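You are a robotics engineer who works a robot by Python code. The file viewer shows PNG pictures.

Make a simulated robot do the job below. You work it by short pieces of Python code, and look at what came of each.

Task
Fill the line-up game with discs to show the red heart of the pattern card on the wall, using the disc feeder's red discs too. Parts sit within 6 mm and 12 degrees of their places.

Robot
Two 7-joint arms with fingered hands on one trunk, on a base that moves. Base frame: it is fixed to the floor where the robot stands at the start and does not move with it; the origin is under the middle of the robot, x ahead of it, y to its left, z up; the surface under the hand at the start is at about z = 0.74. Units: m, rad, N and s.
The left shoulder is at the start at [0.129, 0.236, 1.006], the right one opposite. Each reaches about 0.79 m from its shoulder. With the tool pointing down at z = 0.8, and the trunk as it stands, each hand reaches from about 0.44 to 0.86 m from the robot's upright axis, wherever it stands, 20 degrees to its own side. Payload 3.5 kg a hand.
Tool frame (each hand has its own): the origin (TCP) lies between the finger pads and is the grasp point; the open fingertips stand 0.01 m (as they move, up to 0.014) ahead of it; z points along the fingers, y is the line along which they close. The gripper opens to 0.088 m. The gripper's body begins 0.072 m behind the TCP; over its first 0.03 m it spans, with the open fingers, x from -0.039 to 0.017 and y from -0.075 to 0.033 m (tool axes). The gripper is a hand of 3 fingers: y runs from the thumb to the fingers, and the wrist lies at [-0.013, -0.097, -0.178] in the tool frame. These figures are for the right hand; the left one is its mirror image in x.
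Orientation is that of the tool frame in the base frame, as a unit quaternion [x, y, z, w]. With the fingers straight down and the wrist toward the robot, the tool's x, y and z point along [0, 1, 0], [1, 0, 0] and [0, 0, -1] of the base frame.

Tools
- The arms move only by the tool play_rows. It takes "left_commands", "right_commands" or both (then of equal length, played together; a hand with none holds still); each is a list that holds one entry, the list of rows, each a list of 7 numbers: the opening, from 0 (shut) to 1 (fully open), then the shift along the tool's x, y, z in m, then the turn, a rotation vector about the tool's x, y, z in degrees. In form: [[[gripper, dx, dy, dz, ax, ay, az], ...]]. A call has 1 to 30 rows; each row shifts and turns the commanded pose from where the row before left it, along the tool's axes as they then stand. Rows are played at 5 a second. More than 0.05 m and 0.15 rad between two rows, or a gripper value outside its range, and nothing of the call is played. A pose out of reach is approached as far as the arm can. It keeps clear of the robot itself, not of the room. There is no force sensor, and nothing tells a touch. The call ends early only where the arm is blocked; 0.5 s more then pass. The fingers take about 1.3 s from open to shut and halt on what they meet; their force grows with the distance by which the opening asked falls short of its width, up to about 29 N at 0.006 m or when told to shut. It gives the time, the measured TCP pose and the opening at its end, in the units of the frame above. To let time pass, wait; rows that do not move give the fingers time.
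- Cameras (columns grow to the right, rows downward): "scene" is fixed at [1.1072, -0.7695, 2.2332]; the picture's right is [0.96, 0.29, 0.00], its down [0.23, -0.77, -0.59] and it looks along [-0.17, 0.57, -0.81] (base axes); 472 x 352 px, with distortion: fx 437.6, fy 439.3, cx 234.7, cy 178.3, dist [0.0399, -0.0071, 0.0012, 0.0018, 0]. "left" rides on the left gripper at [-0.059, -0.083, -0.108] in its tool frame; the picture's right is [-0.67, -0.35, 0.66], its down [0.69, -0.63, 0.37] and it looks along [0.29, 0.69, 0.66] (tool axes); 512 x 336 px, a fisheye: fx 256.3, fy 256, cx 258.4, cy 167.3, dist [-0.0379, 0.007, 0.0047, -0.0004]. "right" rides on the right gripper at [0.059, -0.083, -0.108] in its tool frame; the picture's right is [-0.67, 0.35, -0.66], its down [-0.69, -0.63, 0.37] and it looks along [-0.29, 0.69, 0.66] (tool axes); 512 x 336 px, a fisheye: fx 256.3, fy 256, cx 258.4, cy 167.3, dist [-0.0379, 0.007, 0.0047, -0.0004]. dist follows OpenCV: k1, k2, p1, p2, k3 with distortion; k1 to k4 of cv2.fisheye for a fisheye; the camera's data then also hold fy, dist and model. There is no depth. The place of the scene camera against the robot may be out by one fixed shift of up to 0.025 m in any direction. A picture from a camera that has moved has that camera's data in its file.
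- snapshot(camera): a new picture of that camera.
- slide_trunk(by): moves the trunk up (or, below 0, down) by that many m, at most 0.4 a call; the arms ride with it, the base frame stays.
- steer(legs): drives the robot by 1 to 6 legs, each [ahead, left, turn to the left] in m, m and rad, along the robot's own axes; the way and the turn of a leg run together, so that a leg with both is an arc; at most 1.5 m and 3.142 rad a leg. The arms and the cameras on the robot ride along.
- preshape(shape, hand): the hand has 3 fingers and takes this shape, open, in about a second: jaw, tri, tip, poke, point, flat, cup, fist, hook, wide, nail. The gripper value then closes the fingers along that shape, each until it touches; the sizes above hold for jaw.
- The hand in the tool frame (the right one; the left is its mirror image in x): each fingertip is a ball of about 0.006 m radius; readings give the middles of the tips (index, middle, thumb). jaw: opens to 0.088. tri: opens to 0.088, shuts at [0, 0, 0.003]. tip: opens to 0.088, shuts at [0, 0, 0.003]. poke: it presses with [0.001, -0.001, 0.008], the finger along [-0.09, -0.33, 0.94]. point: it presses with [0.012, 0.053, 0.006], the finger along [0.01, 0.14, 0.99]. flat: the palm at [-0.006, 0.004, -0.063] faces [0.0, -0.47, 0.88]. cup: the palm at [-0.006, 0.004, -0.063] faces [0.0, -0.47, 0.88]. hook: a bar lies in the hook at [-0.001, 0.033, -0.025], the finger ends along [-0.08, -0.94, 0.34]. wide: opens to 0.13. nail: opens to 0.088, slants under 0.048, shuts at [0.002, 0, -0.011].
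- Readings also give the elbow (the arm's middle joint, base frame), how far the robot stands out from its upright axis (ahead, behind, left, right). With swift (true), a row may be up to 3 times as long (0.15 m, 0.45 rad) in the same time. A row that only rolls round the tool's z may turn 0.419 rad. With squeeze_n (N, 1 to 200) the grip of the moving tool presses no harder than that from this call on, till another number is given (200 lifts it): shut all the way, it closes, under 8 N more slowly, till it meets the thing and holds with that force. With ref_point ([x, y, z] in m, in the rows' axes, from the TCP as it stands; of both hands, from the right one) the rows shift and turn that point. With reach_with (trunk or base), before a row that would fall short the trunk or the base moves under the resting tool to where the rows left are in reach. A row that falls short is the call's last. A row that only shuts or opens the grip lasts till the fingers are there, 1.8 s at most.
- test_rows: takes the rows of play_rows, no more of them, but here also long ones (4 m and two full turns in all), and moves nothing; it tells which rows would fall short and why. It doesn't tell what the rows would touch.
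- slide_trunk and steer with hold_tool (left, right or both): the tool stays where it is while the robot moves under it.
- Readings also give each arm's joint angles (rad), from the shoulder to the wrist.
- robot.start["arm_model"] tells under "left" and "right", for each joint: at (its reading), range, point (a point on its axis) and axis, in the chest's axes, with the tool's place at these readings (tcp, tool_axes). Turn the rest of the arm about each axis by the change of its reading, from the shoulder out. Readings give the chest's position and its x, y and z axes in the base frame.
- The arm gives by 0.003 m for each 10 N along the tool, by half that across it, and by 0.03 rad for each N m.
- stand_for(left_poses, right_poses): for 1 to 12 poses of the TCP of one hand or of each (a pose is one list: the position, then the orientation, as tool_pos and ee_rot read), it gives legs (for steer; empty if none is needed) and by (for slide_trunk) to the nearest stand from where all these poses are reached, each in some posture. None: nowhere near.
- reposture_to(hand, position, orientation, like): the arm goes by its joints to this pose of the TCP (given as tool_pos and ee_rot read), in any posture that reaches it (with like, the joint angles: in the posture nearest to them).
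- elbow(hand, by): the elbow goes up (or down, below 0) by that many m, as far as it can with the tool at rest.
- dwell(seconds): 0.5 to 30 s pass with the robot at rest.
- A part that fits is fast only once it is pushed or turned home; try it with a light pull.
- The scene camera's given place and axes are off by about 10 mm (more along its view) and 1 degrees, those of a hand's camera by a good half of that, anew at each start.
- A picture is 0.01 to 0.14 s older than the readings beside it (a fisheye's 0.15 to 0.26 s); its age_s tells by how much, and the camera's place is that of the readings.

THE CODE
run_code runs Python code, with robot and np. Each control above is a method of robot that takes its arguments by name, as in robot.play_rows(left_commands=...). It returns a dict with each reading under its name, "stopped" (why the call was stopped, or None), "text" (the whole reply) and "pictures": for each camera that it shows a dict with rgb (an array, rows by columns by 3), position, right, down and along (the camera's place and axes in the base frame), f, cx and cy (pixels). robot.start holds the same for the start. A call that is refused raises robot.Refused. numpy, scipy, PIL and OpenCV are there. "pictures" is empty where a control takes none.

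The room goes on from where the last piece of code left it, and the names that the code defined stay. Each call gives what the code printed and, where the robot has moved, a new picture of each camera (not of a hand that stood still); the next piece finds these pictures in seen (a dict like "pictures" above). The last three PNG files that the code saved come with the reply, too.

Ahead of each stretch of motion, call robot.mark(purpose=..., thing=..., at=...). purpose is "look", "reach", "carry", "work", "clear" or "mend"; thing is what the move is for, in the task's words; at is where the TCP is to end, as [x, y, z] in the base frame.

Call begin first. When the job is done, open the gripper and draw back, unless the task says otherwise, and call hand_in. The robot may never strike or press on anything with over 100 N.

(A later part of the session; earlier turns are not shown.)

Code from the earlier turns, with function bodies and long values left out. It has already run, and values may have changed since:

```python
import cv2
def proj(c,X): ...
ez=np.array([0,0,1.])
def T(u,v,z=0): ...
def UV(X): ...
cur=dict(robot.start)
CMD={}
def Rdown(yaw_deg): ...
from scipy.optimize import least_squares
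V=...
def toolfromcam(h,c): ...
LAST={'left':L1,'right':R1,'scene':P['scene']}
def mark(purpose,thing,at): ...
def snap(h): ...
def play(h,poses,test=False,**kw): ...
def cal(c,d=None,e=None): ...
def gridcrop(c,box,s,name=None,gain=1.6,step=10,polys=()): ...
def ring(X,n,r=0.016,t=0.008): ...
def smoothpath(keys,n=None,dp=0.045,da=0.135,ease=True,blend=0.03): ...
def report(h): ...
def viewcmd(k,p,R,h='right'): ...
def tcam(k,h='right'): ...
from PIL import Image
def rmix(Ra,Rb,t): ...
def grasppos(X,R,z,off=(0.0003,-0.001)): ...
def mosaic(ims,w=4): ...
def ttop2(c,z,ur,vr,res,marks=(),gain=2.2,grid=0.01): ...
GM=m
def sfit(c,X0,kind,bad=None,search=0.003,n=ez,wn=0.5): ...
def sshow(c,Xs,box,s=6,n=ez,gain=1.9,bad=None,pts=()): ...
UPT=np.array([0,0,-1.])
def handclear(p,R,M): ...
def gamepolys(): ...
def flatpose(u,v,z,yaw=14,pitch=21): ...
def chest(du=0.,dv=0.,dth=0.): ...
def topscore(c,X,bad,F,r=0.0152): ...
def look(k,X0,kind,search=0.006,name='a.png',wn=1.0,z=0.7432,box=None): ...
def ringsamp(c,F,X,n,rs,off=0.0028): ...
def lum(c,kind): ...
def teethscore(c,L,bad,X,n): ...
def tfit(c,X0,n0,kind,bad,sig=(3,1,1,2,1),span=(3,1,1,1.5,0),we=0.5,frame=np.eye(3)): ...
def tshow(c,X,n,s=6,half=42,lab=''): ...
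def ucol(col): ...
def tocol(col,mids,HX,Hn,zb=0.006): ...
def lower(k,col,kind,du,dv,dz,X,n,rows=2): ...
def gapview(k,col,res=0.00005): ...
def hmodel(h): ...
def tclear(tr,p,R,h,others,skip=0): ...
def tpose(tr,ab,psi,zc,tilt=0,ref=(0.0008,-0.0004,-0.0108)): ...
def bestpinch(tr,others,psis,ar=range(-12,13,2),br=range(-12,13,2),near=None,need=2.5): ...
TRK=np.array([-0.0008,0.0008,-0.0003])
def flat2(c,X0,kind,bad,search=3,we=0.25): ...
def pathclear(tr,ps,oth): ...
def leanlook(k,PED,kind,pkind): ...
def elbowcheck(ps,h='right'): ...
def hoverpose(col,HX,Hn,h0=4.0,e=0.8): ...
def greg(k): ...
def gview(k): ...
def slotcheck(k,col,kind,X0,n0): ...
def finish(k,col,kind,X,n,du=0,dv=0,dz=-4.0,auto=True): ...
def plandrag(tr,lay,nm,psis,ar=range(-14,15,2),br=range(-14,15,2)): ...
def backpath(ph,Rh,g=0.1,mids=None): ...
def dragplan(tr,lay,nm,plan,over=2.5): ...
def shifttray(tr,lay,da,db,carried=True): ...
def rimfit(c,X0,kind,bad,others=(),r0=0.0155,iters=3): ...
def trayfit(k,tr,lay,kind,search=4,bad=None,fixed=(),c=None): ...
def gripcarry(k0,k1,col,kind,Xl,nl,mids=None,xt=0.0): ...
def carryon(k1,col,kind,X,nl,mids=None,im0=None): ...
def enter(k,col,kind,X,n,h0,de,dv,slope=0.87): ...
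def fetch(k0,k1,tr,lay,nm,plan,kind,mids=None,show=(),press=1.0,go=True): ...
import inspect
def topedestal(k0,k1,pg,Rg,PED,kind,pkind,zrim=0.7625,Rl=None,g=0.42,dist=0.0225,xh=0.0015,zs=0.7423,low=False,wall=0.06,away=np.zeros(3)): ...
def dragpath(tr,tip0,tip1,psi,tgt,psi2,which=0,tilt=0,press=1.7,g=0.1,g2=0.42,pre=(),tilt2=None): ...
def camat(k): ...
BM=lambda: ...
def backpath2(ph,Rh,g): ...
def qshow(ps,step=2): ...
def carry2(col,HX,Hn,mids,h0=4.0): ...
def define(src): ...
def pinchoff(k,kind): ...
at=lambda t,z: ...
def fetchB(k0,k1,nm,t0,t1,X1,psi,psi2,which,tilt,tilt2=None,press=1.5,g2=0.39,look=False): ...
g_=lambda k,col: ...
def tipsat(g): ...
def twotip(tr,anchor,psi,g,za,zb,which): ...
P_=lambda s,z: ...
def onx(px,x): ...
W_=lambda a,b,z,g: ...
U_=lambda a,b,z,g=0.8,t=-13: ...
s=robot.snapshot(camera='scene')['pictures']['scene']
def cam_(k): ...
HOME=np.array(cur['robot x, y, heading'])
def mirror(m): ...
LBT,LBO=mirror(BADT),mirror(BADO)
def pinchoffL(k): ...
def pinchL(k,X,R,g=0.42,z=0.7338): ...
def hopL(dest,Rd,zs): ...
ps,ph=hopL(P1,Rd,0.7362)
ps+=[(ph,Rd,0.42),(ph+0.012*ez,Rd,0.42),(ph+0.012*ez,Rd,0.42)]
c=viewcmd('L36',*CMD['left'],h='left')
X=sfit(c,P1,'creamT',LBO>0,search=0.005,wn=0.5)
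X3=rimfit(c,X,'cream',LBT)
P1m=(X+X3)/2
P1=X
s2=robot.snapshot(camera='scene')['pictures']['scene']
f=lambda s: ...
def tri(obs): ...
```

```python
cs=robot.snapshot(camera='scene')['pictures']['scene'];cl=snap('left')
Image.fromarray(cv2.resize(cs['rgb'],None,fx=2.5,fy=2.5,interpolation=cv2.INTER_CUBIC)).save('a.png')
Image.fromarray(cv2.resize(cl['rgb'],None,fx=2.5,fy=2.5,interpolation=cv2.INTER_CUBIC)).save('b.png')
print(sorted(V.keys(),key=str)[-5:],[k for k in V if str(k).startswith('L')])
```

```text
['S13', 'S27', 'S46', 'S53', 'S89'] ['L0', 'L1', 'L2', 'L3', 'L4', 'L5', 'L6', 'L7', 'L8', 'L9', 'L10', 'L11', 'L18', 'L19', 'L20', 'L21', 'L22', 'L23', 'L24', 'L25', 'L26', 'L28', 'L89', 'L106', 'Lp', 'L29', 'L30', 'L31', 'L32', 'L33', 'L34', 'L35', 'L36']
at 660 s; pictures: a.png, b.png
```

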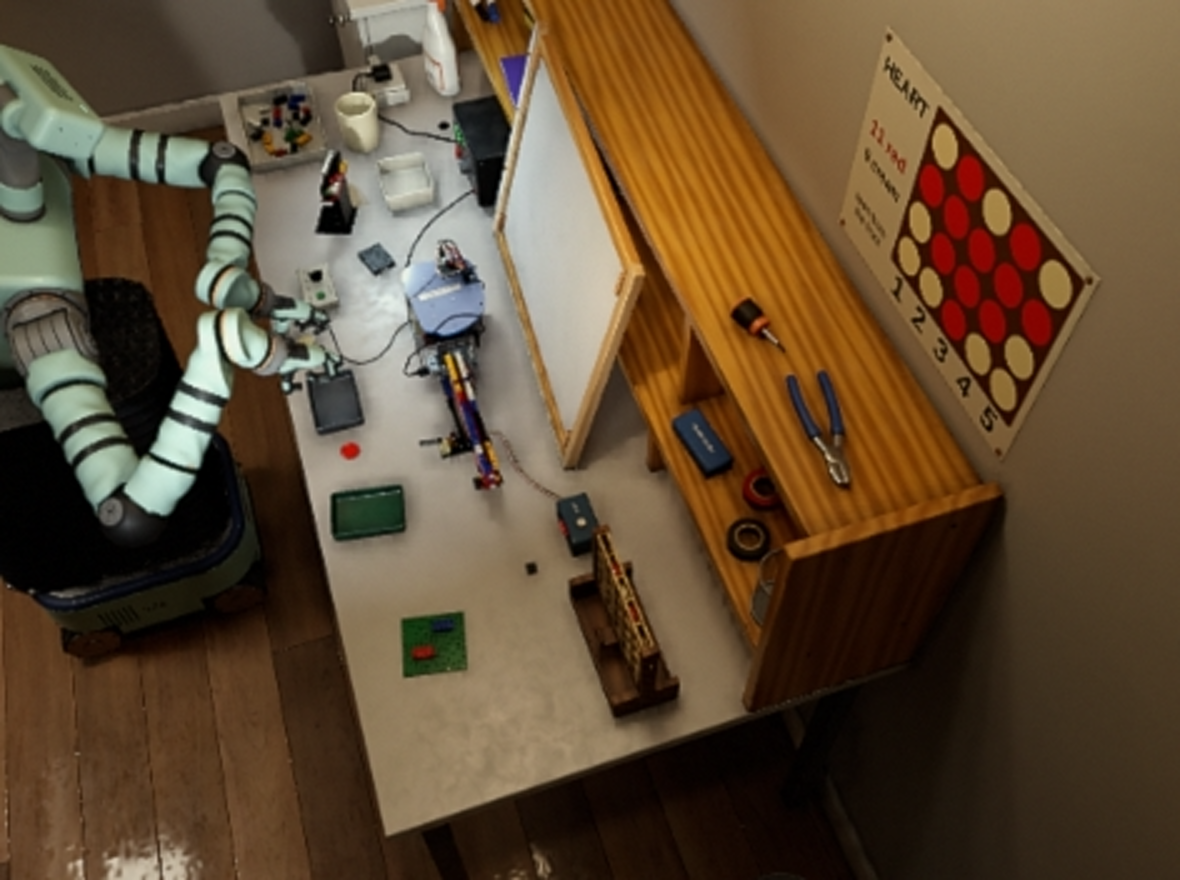

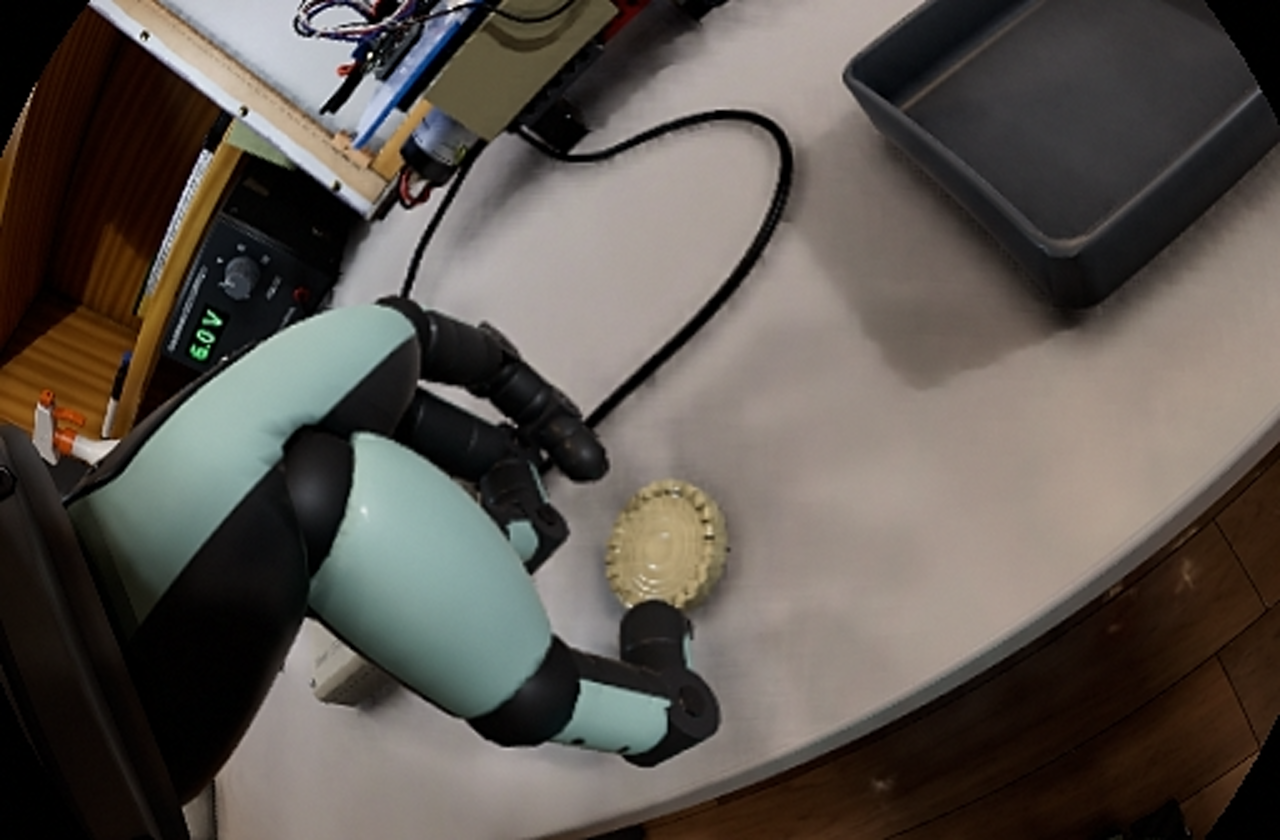

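```python
ims=[cv2.resize(np.clip(255*(V[k]['rgb']/255.)**(1/1.5),0,255).astype(np.uint8),None,fx=1.4,fy=1.4,interpolation=cv2.INTER_CUBIC) for k in ['L29','L30','L31','L32']]
Image.fromarray(mosaic(ims,2)).save('a.png')
gridcrop(cs,(95,30,195,130),10,'b.png',1.4)
for k in ['L29','L30','L31','L32','L33','L34','L35','L36']:
    p,R=toolfromcam('left',V[k]);y=UV(R.apply([0,1,0]));print(k,np.round(UV(p),4),round(np.degrees(np.arctan2(y[1],y[0])),1))
```

```text
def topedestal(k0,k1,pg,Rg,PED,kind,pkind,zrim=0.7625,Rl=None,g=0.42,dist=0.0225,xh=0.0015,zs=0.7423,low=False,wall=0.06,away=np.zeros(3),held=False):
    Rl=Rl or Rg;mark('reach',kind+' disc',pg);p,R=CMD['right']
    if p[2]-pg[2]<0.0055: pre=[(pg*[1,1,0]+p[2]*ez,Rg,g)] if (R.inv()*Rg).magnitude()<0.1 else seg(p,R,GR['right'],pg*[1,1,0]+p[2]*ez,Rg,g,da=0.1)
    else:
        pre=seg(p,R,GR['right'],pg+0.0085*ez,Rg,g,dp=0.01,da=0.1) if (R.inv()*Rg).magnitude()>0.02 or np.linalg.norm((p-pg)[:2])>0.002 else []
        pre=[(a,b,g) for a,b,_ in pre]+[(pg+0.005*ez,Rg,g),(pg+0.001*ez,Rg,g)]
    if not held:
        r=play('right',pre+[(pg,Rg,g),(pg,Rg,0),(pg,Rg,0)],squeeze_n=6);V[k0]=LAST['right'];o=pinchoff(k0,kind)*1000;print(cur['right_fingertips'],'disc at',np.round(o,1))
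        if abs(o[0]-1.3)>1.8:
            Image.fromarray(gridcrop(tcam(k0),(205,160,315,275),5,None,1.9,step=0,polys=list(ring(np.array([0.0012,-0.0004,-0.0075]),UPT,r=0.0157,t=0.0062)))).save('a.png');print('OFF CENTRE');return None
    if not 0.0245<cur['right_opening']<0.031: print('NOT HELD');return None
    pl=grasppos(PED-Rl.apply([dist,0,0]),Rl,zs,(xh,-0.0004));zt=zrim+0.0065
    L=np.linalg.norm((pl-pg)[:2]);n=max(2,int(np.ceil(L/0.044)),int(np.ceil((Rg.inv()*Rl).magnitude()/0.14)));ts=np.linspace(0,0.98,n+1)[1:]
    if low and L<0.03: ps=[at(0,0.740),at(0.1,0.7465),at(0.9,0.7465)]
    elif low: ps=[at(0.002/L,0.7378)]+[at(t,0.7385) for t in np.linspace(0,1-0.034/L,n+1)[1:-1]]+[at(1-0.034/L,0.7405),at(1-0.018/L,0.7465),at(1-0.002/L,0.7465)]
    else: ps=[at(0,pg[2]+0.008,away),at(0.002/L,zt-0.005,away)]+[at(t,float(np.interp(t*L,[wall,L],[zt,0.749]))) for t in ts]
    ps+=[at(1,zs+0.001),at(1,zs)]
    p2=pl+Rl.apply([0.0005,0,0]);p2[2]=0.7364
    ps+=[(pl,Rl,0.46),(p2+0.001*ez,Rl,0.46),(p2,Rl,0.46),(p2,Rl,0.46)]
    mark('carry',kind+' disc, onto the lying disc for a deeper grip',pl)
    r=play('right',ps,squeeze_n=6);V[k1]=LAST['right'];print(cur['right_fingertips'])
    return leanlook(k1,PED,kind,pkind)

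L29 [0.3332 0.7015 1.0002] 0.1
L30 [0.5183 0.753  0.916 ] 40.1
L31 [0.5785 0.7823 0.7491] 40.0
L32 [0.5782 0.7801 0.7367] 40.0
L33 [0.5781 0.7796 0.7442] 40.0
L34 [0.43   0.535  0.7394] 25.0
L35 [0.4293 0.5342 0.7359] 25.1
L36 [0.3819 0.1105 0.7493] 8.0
at 660 s; pictures: a.png, b.png
```

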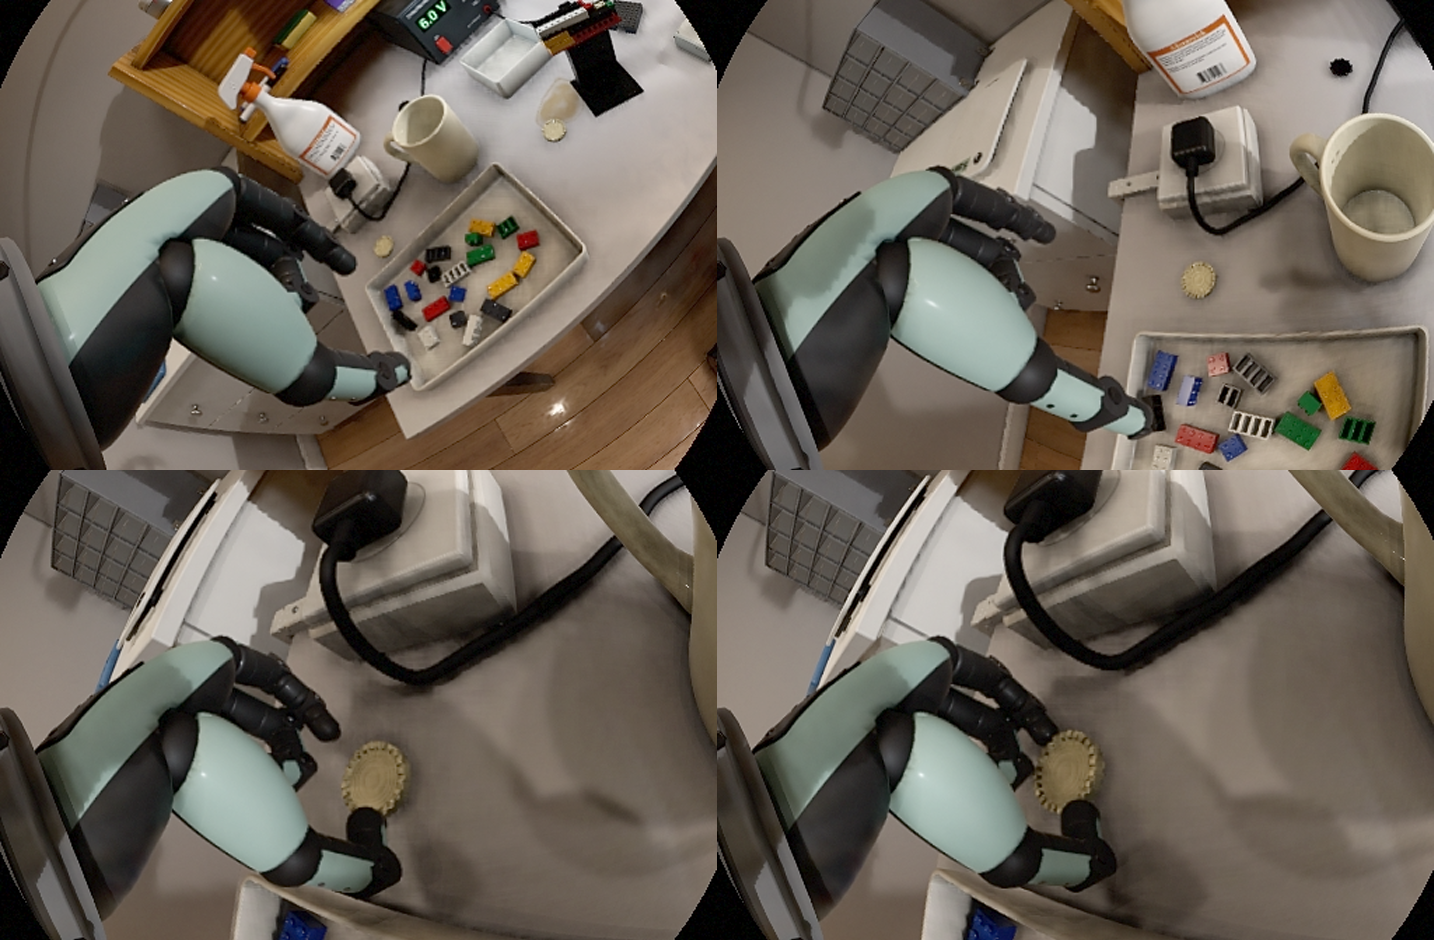

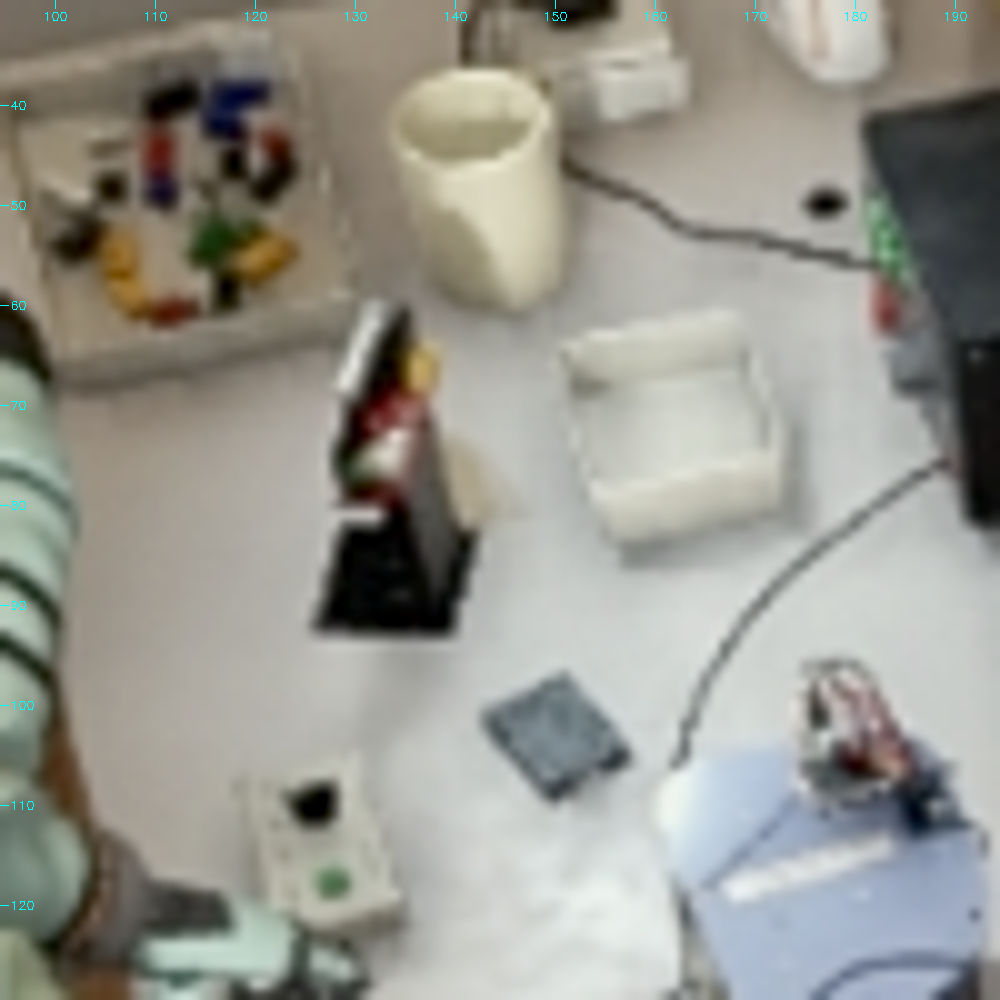

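```python
XB=T(0.514,0.511,0.7432);RB=Rdown(0);p,R=CMD['left']
ph=grasppos(XB,RB,0.750,(-0.001,-0.0004))+T(0,0.002,0)
keys=[(p,R,0.42),(p+T(0,0.004,0.03),R,0.42),(T(0.385,0.17,0.797),R,0.42),(T(0.39,0.37,0.80),Rdown(4),0.42),(T(0.40,0.50,0.795),RB,0.42),(T(0.46,0.53,0.78),RB,0.42),(T(0.505,0.52,0.766),RB,0.42),(ph,RB,0.42)]
ps=smoothpath(keys,blend=0.03);print(len(ps));print(np.round([UV(q[0]) for q in ps],3));elbowcheck(ps,'left');print(play('left',ps,test=True))
```

```text
14
[[0.383 0.116 0.768]
 [0.384 0.151 0.79 ]
 [0.386 0.191 0.797]
 [0.387 0.233 0.798]
 [0.388 0.275 0.799]
 [0.389 0.316 0.799]
 [0.39  0.358 0.8  ]
 [0.392 0.399 0.799]
 [0.395 0.441 0.797]
 [0.4   0.482 0.795]
 [0.425 0.513 0.789]
 [0.463 0.525 0.779]
 [0.501 0.52  0.764]
 [0.514 0.514 0.75 ]]
arm axis to table 0.188 at row 13 [0.2  0.71 0.94] end elbow [0.2  0.71 0.94] miss 0.0000 joint room 0.10
every row is in reach
left fingertips at the last pose, as now bent (base frame): [[0.139, 0.73, 0.76], [0.112, 0.721, 0.79], [0.099, 0.702, 0.762]]
at 660 s; pictures: scene
```

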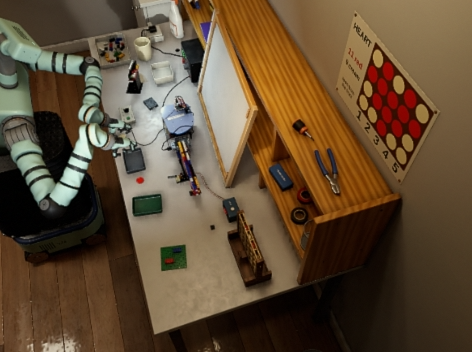

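```python
mark('reach','cream disc beside the feeder',ph)
r=play('left',ps+[ps[-1]]);V['L37']=LAST['left']
c=viewcmd('L37',*CMD['left'],h='left');XB2=sfit(c,XB,'creamT',LBO>0,search=0.008);print(np.round(UV(XB2),4))
Image.fromarray(sshow(c,[XB2],(205,150,335,270),6)).save('a.png')
Image.fromarray(cv2.resize(np.clip(255*(c['rgb']/255.)**(1/1.4),0,255).astype(np.uint8),None,fx=2.4,fy=2.4,interpolation=cv2.INTER_CUBIC)).save('b.png')
```

```text
left cmd [0.5144 0.514  0.75  ] cam [-1.4  0.7  0.9] rd [ 0.1  1.6 -0.9] deg [-0.04 -0.03  0.19] open 0.0368 q [ 1.07  1.28 -0.79  1.9   1.24 -1.32  1.32] elb [0.2  0.72 0.94] t 663.3
[0.5153 0.507  0.7432]
at 663 s; pictures: scene, left, a.png, b.png
```

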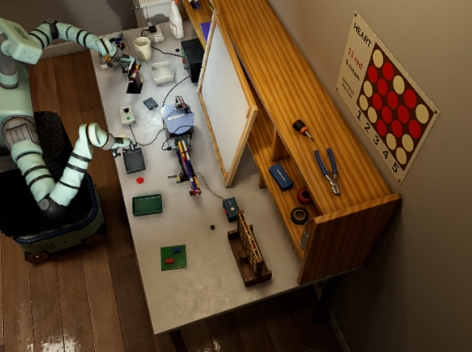

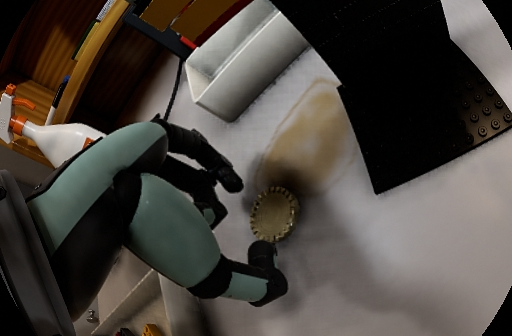

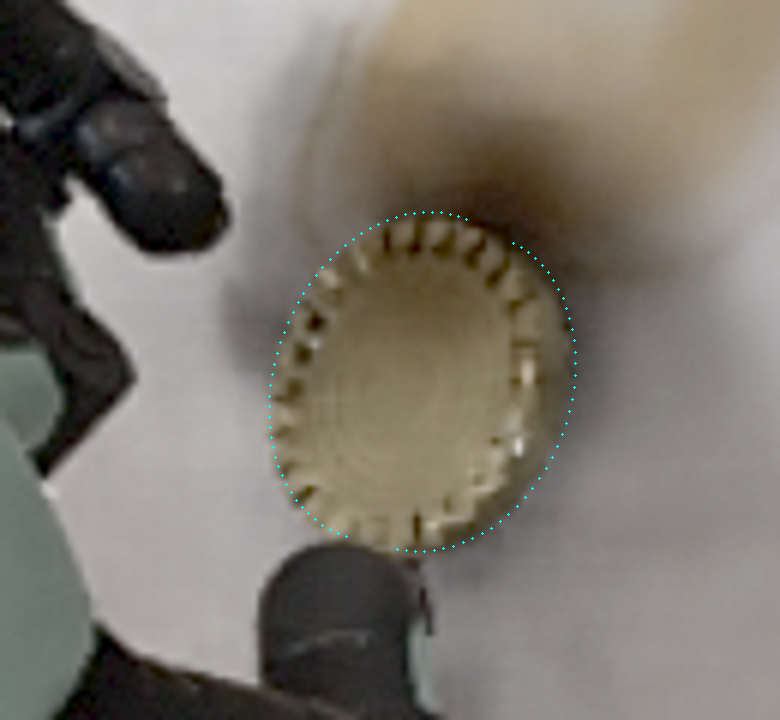

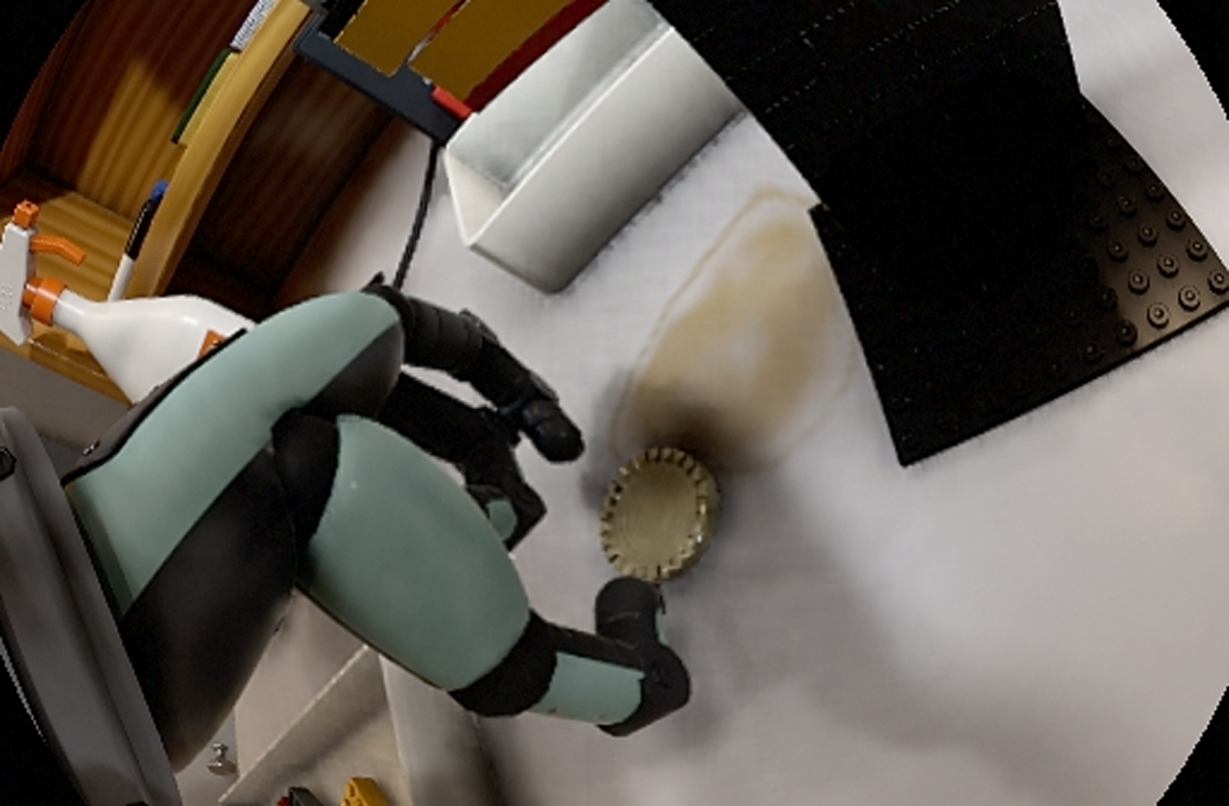

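```python
ok=pinchL('L38',XB2,RB);print(ok)
# dry run of the carry
for yaw in (8,15,22,30):
    Rd=Rdown(yaw);dest=P1+T(0.0129,-0.0184,0);ph=grasppos(dest,Rd,0.7423,(-0.0014,-0.0008));p,R=CMD['left']
    keys=[(p*[1,1,0]+0.7372*ez,R,0),(T(0.42,0.50,0.7372),R,0),(T(0.392,0.42,0.7372),R,0),(T(0.39,0.36,0.742),R,0),(T(0.39,0.30,0.785),rmix(R,Rd,0.3),0),(T(0.392,0.16,0.787),rmix(R,Rd,0.9),0),(ph*[1,1,0]+0.765*ez,Rd,0)]
    ps=smoothpath(keys,dp=0.049,blend=0.02,ease=False)+[(ph+0.005*ez,Rd,0),(ph,Rd,0)];print(yaw,len(ps));elbowcheck(ps,'left')
Image.fromarray(ttop2(cal(cs) if False else cs,0.765,(0.30,0.60),(0.05,0.60),0.0006,gain=1.3,grid=0.05)).save('b.png')
```

```text
left cmd [0.5157 0.508  0.7338] cam [-1.2  0.4  1.8] rd [0.3 1.2 1.6] deg [-0.07  0.    0.3 ] open 0.0295 q [ 1.06  1.24 -0.81  1.89  1.19 -1.31  1.33] elb [0.2  0.71 0.93] t 665.0
[[-0.0021, 0.0198, -0.0112], [0.0071, -0.0034, -0.0422], [-0.0013, -0.0211, -0.0116]] [-1.3 -0.3 -8.5] [-1.5 -0.5 -8.8]
True
8 13
arm axis to table 0.159 at row 12 [0.31 0.38 0.9 ] end elbow [0.31 0.38 0.9 ] miss 0.0000 joint room 0.15
15 13
arm axis to table 0.164 at row 5 [0.28 0.61 0.9 ] end elbow [0.31 0.37 0.9 ] miss 0.0000 joint room 0.13
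22 13
arm axis to table 0.164 at row 5 [0.28 0.61 0.9 ] end elbow [0.32 0.36 0.93] miss 0.0008 joint room 0.02
30 13
arm axis to table 0.164 at row 5 [0.29 0.61 0.9 ] end elbow [0.31 0.33 1.01] miss 0.0027 joint room 0.02
at 665 s; pictures: scene, left, a.png, b.png
```

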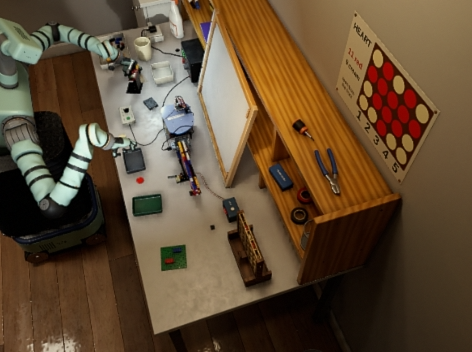

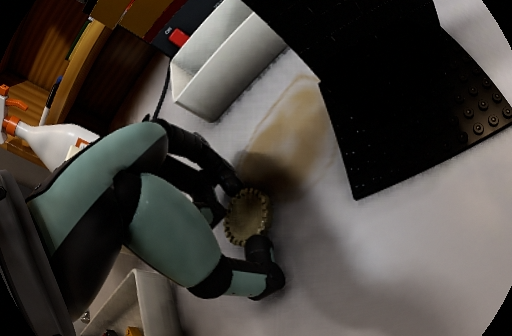

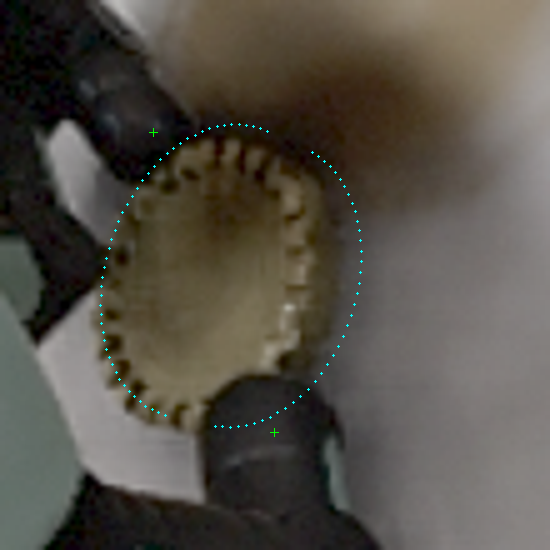

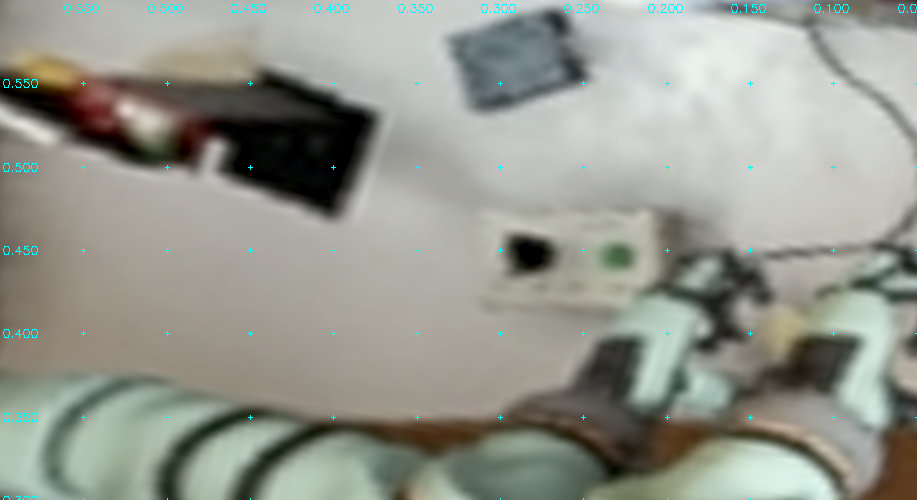

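```python
print(UPT)
ims=[]
for k in ['L32','L35','L38']:
    tc=tcam(k,'left');X,n,sc=tfit(tc,np.array([-0.001,-0.0004,-0.0085]),np.array([0,0,-1.]),'cream',LBT,sig=(4,3,1.5,1,1),span=(3,2,0,1,0));print(k,np.round(X*1000,1),np.round(n,2),sc)
    ims.append(gridcrop(tc,(215,170,295,260),6,None,2.0,step=0,polys=list(ring(X,n,r=0.0157,t=0.0062))))
Image.fromarray(np.hstack(ims)).save('a.png')
```

```text
[ 0.  0. -1.]
L32 [-1.3 -0.4 -7.4] [ 0.09  0.01 -1.  ] 0.5544269491868757
L35 [-1.7 -2.7 -8.2] [ 0.06  0.01 -1.  ] 0.5066710076192164
L38 [ 1.3  0.5 -6.9] [ 0.08  0.01 -1.  ] 0.5625731773644026
at 665 s; pictures: a.png
```

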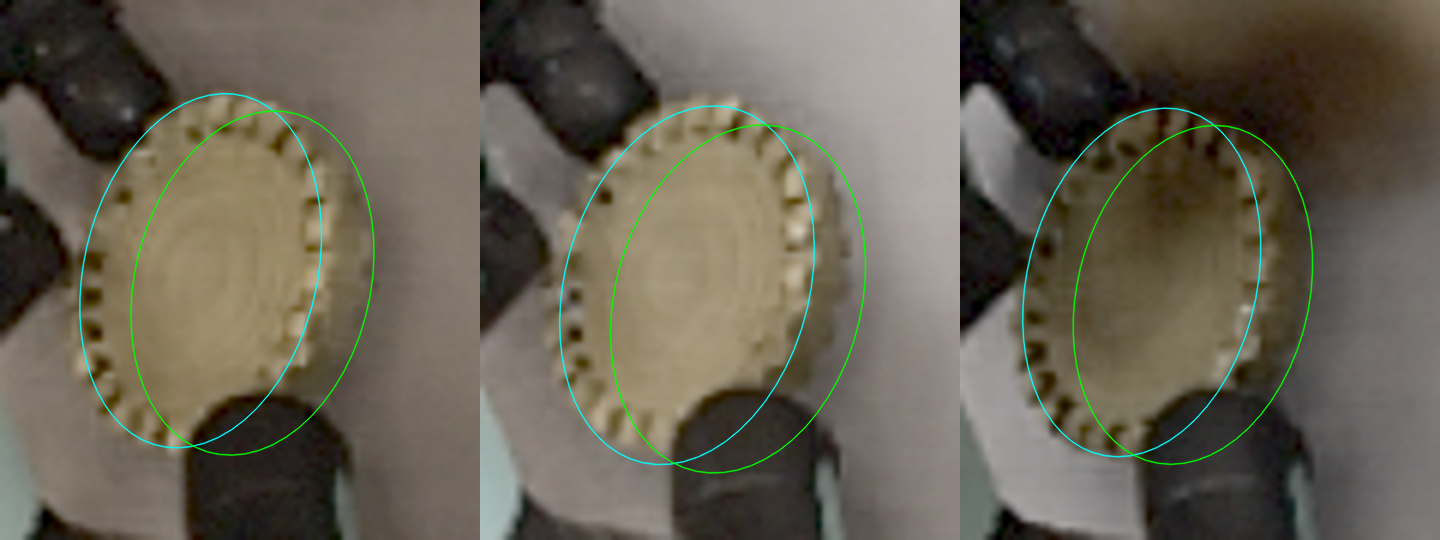

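```python
p,R=CMD['left'];p2=p+T(0,0.0019,0);mark('mend','cream disc, centre the pinch',p2)
r=play('left',[(p,R,0.40),(p+T(0,0.001,0.0032),R,0.40),(p2+0.003*ez,R,0.40),(p2,R,0.40),(p2,R,0),(p2,R,0)],squeeze_n=5);V['L39']=LAST['left'];print(cur['left_fingertips'])
ims=[]
for k in ['L32','L35','L39']:
    tc=tcam(k,'left');X,n,sc=tfit(tc,np.array([-0.001,-0.0004,-0.0080]),np.array([0,0,-1.]),'cream',LBT,sig=(4,0.5,2,1,1),span=(3,0,1,1,0));print(k,np.round(X*1000,1),np.round(n,2),sc)
    ims.append(gridcrop(tc,(215,170,295,260),6,None,2.0,step=0,polys=list(ring(np.array([-0.0013,-0.0004,-0.0076]),np.array([0.05,0,-1.]),r=0.0157,t=0.0062))))
Image.fromarray(np.hstack(ims)).save('a.png')
```

```text
left cmd [0.5157 0.5099 0.7338] cam [-0.8  0.2  1.7] rd [-0.3  0.9  1. ] deg [-0.07 -0.05  0.25] open 0.0291 q [ 1.06  1.25 -0.8   1.89  1.19 -1.31  1.33] elb [0.2  0.71 0.94] t 667.2
[[-0.0014, 0.0204, -0.0108], [0.0071, -0.0034, -0.0422], [-0.0013, -0.0211, -0.0116]]
L32 [-1.2 -0.3 -7.3] [ 0.09  0.01 -1.  ] 0.5565185512520024
L35 [-0.2 -0.2 -5.5] [ 0.04 -0.01 -1.  ] 0.5406042276804354
L39 [-0.8 -0.4 -5.8] [ 0.    0.01 -1.  ] 0.49604911404750307
at 667 s; pictures: scene, a.png
```

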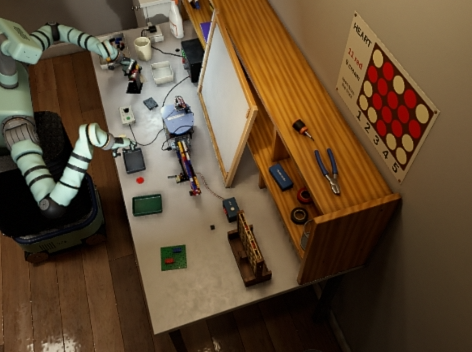

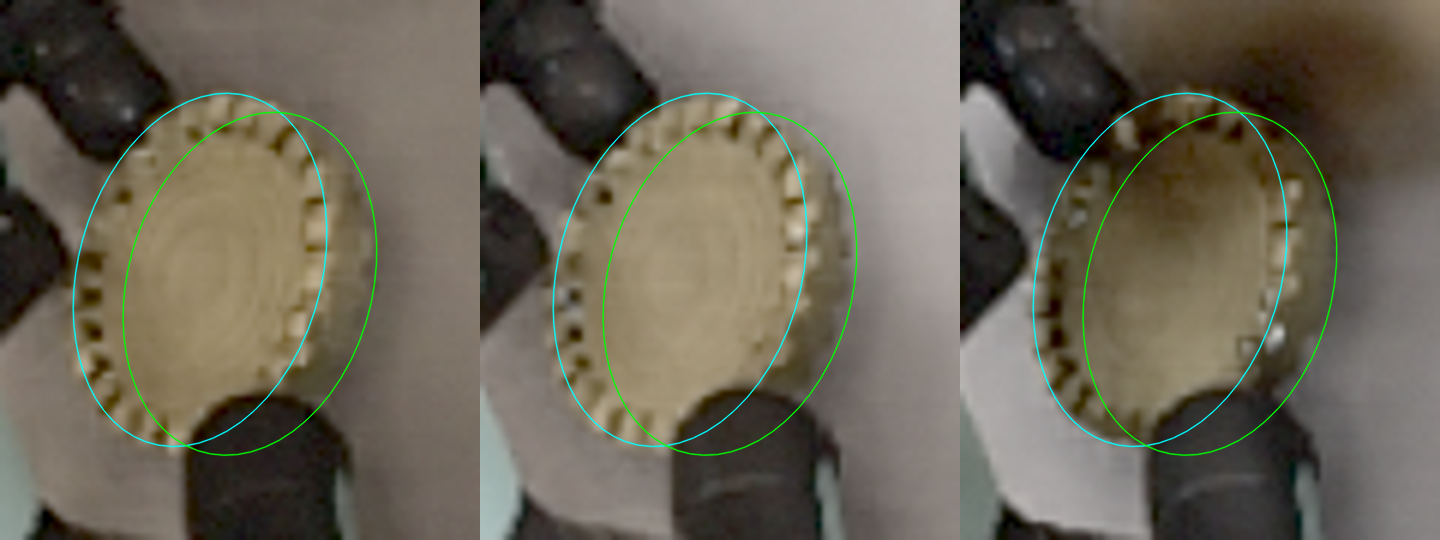

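```python
c=viewcmd('L36',T(0.3826,0.1115,0.7482),Rdown(8),h='left');P1=sfit(c,P1,'creamT',LBO>0,search=0.003);print(np.round(UV(P1),4))
Rd=Rdown(13);dest=P1+T(0.0129,-0.0184,0);ph=grasppos(dest,Rd,0.7423,(-0.0014,-0.0006));p,R=CMD['left']
keys=[(p*[1,1,0]+0.7375*ez,R,0),(T(0.425,0.505,0.738),R,0),(T(0.392,0.44,0.739),R,0),(T(0.39,0.39,0.752),R,0),(T(0.39,0.33,0.787),rmix(R,Rd,0.3),0),(T(0.392,0.16,0.787),rmix(R,Rd,0.9),0),(ph*[1,1,0]+0.763*ez,Rd,0)]
ps=[keys[0]]+smoothpath(keys,dp=0.049,blend=0.02,ease=False)+[(ph+0.006*ez,Rd,0),(ph+0.001*ez,Rd,0),(ph,Rd,0)]
print(np.round([UV(q[0]) for q in ps],3));elbowcheck(ps,'left');print(play('left',ps,test=True)[:60])
```

```text
[0.383  0.1101 0.7432]
[[0.516 0.51  0.738]
 [0.468 0.507 0.738]
 [0.423 0.497 0.738]
 [0.4   0.456 0.739]
 [0.391 0.411 0.746]
 [0.39  0.368 0.765]
 [0.39  0.326 0.785]
 [0.391 0.278 0.787]
 [0.391 0.231 0.787]
 [0.392 0.184 0.787]
 [0.393 0.138 0.779]
 [0.396 0.093 0.763]
 [0.396 0.093 0.748]
 [0.396 0.093 0.743]
 [0.396 0.093 0.742]]
arm axis to table 0.169 at row 14 [0.31 0.37 0.91] end elbow [0.31 0.37 0.91] miss 0.0000 joint room 0.13
every row is in reach
left fingertips at the last pose, as n
at 667 s; pictures: scene
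```

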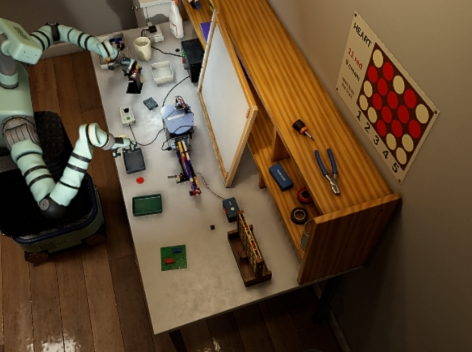

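```python
mark('carry','cream disc, onto the lying disc for a deeper grip',ph)
r=play('left',ps+[(ph,Rd,0.46),(ph+0.003*ez,Rd,0.46),(ph+0.008*ez,Rd,0.46)],squeeze_n=5);V['L40']=LAST['left'];print(cur['left_fingertips'])
Image.fromarray(gridcrop(V['L40'],(190,150,330,290),6,None,1.7,step=0)).save('a.png')
```

```text
left cmd [0.3962 0.0932 0.7503] cam [-0.1 -0.5  0.7] rd [-0.9  0.2 -0.6] deg [-0.01  0.15 -0.07] open 0.0405 q [ 1.72  0.11 -1.31  1.54  1.55 -2.29  2.74] elb [0.32 0.37 0.94] t 672.1
[[-0.0001, 0.0268, -0.0104], [0.007, -0.0036, -0.0398], [-0.0005, -0.0274, -0.0104]]
at 672 s; pictures: scene, left, a.png
```

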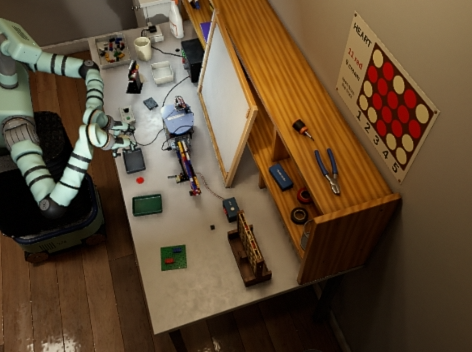

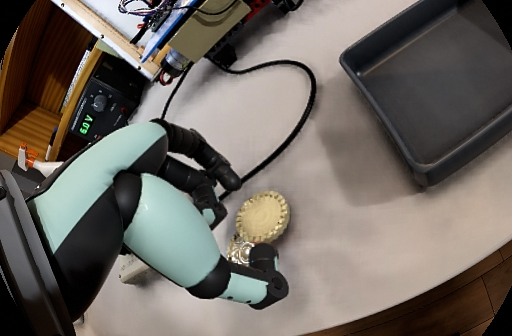

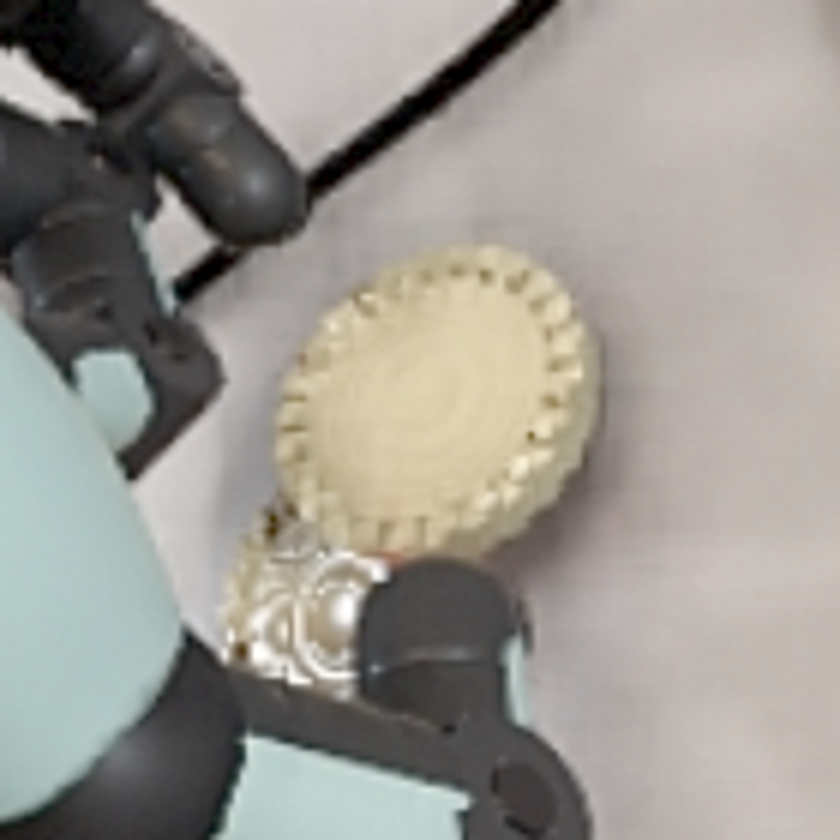

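```python
print(HOME,cur['robot x, y, heading'],TRK,GM)
c=viewcmd('L40',*CMD['left'],h='left')
d=UV(dest-P1);d[2]=0;d=d/np.linalg.norm(d);n0=T(d[0]*0.28,d[1]*0.28,0.96)
X,n,sc=tfit(c,dest*[1,1,0]+0.7475*ez,n0,'cream',LBO,sig=(4,4,0.5,1.5,1.5),span=(2,2,0,0,0));print(np.round(UV(X),4),np.round(UV(n),2),sc)
XL2,nL2=X,n
Image.fromarray(gridcrop(c,(210,170,310,280),7,None,1.7,step=0,polys=list(ring(X,n,r=0.0157,t=0.0062))+list(ring(P1,ez,r=0.0157,t=0.0062))[:1])).save('a.png')
sh=T(0,0.373,0);p,R=CMD['right']
keys=[(p,R,0.46),(T(0.40,-0.25,0.86)+sh,Rdown(15),0.46),(T(0.40,0.03,0.80)+sh,Rdown(33),0.46),(T(0.396,0.092,0.77)+sh,Rdown(35),0.46),(T(0.396,0.092,0.7364)+sh,Rdown(35),0.46)]
ps=smoothpath(keys);elbowcheck(ps);print(len(ps),play('right',ps,test=True)[:200])
```

```text
[ 0.0134 -0.1667  0.625 ] [-0.2047, 0.1356, 0.635] [-0.0008  0.0008 -0.0003] {'uc': np.float64(0.7189351939658811), 'zt': np.float64(0.9230158025900057), 'v0': np.float64(-0.6446254892672898), 'yaw': np.float64(0.0059091804716091215), 'hs': np.float64(0.0064720644292262704), 'ff': np.float64(0.008319403559689008), 'pv': np.float64(0.03622978945813099), 'pz': np.float64(0.031229270782542232), 'h0': np.float64(0.007346710129727083), 'w': np.float64(0.011815637369816388)}
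[0.397  0.0928 0.7473] [ 0.18 -0.25  0.95] 0.3613600811856567
arm axis to table 0.151 at row 15 [0.29 0.11 0.89] end elbow [0.29 0.11 0.89] miss 0.0000 joint room 0.12
16 right hand would fall short: row 6, 7, 8, 9, 10, 11, 12, 13, 14, 15, 16 (row 6: the arm would meet the other arm; short by 0.028 m and 0.017 rad; the last pose is in reach with the trunk moved by 0.05
at 672 s; pictures: scene, a.png
```

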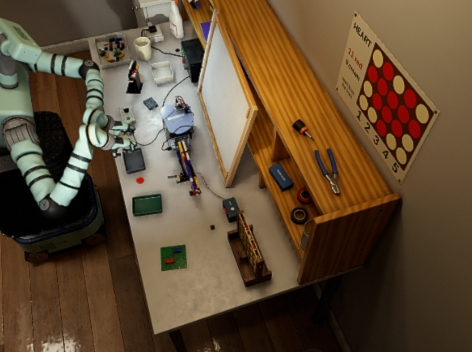

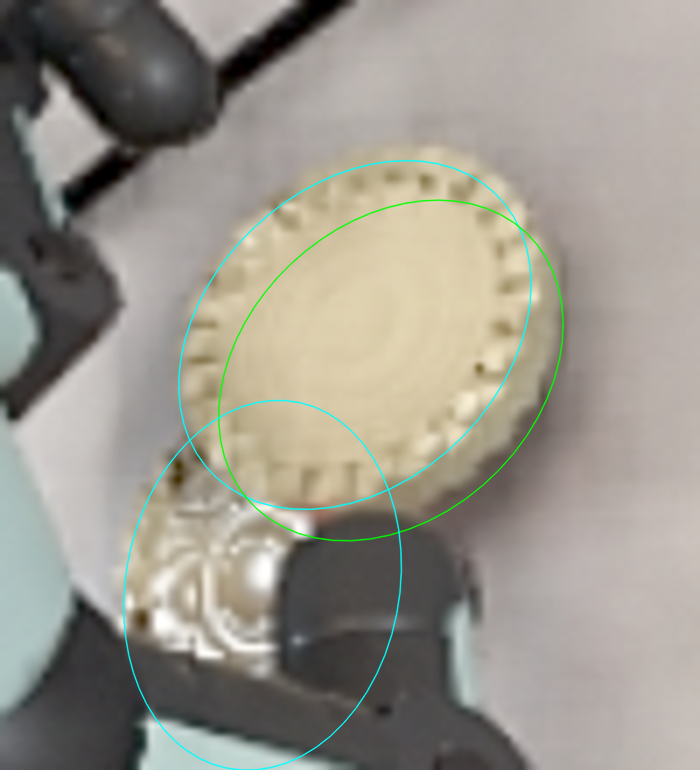

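```python
p,R=CMD['left'];pk=T(0.30,0.66,0.98)
keys=[(p,R,0.46),(p+T(-0.003,0,0.04),R,0.46),(T(0.36,0.20,0.88),Rdown(8),0.7),(T(0.32,0.42,0.96),Rdown(3),1.0),(pk,Rdown(0),1.0)]
ps=smoothpath(keys,blend=0.04);elbowcheck(ps,'left');t=play('left',ps,test=True);print(len(ps),t[:200])
if t.startswith('every'):
    mark('clear','cream disc',pk);r=play('left',ps);V['L41']=LAST['left'];V['R248']=snap('right');report('right');print(cur['robot x, y, heading'],{k:v for k,v in cur.items() if 'stand' in k or 'trunk' in k or 'chest' in k})
    Image.fromarray(cv2.resize(np.clip(255*(V['R248']['rgb']/255.)**(1/1.4),0,255).astype(np.uint8),None,fx=2.4,fy=2.4,interpolation=cv2.INTER_CUBIC)).save('b.png')
```

```text
arm axis to table 0.210 at row 0 [0.32 0.37 0.95] end elbow [0.06 0.76 0.92] miss 0.0155 joint room 0.02
16 left hand would fall short: row 10, 11, 12, 13, 14, 15, 16 (row 10: joint 4, 6 at its end (1 is at the shoulder); short by 0.044 m and 0.017 rad; another posture of the arm reaches the last pose; with
at 672 s; pictures: scene
```

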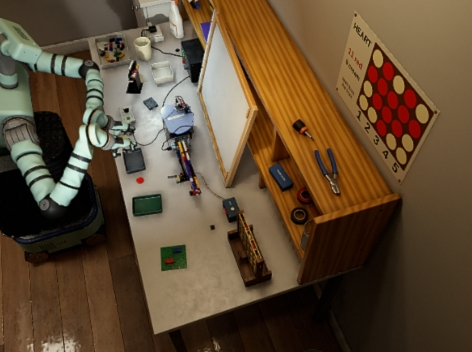

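```python
p,R=CMD['left']
for (u1,z1,pk) in [(0.38,0.86,T(0.37,0.66,0.91)),(0.385,0.88,T(0.38,0.66,0.95)),(0.38,0.85,T(0.34,0.68,0.90))]:
    keys=[(p,R,0.46),(p+T(-0.003,0,0.04),R,0.46),(T(0.385,0.20,0.84),Rdown(8),0.7),(T(u1,0.42,z1),Rdown(3),1.0),(pk,Rdown(0),1.0)]
    ps=smoothpath(keys,blend=0.04);elbowcheck(ps,'left');t=play('left',ps,test=True);print(len(ps),t[:200])
```

```text
arm axis to table 0.210 at row 0 [0.32 0.37 0.95] end elbow [0.04 0.76 0.95] miss 0.0000 joint room 0.05
15 every row is in reach
left fingertips at the last pose, as now bent (base frame): [[-0.062, 0.767, 0.921], [-0.09, 0.756, 0.95], [-0.105, 0.735, 0.921]]
arm axis to table 0.210 at row 0 [0.32 0.37 0.95] end elbow [0.06 0.76 0.97] miss 0.0000 joint room 0.08
15 every row is in reach
left fingertips at the last pose, as now bent (base frame): [[-0.054, 0.773, 0.961], [-0.082, 0.761, 0.99], [-0.097, 0.741, 0.961]]
arm axis to table 0.210 at row 0 [0.32 0.37 0.95] end elbow [0.   0.76 0.93] miss 0.0000 joint room 0.03
16 every row is in reach
left fingertips at the last pose, as now bent (base frame): [[-0.098, 0.766, 0.91], [-0.126, 0.755, 0.939], [-0.141, 0.734, 0.91]]
at 672 s; pictures: scene
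```

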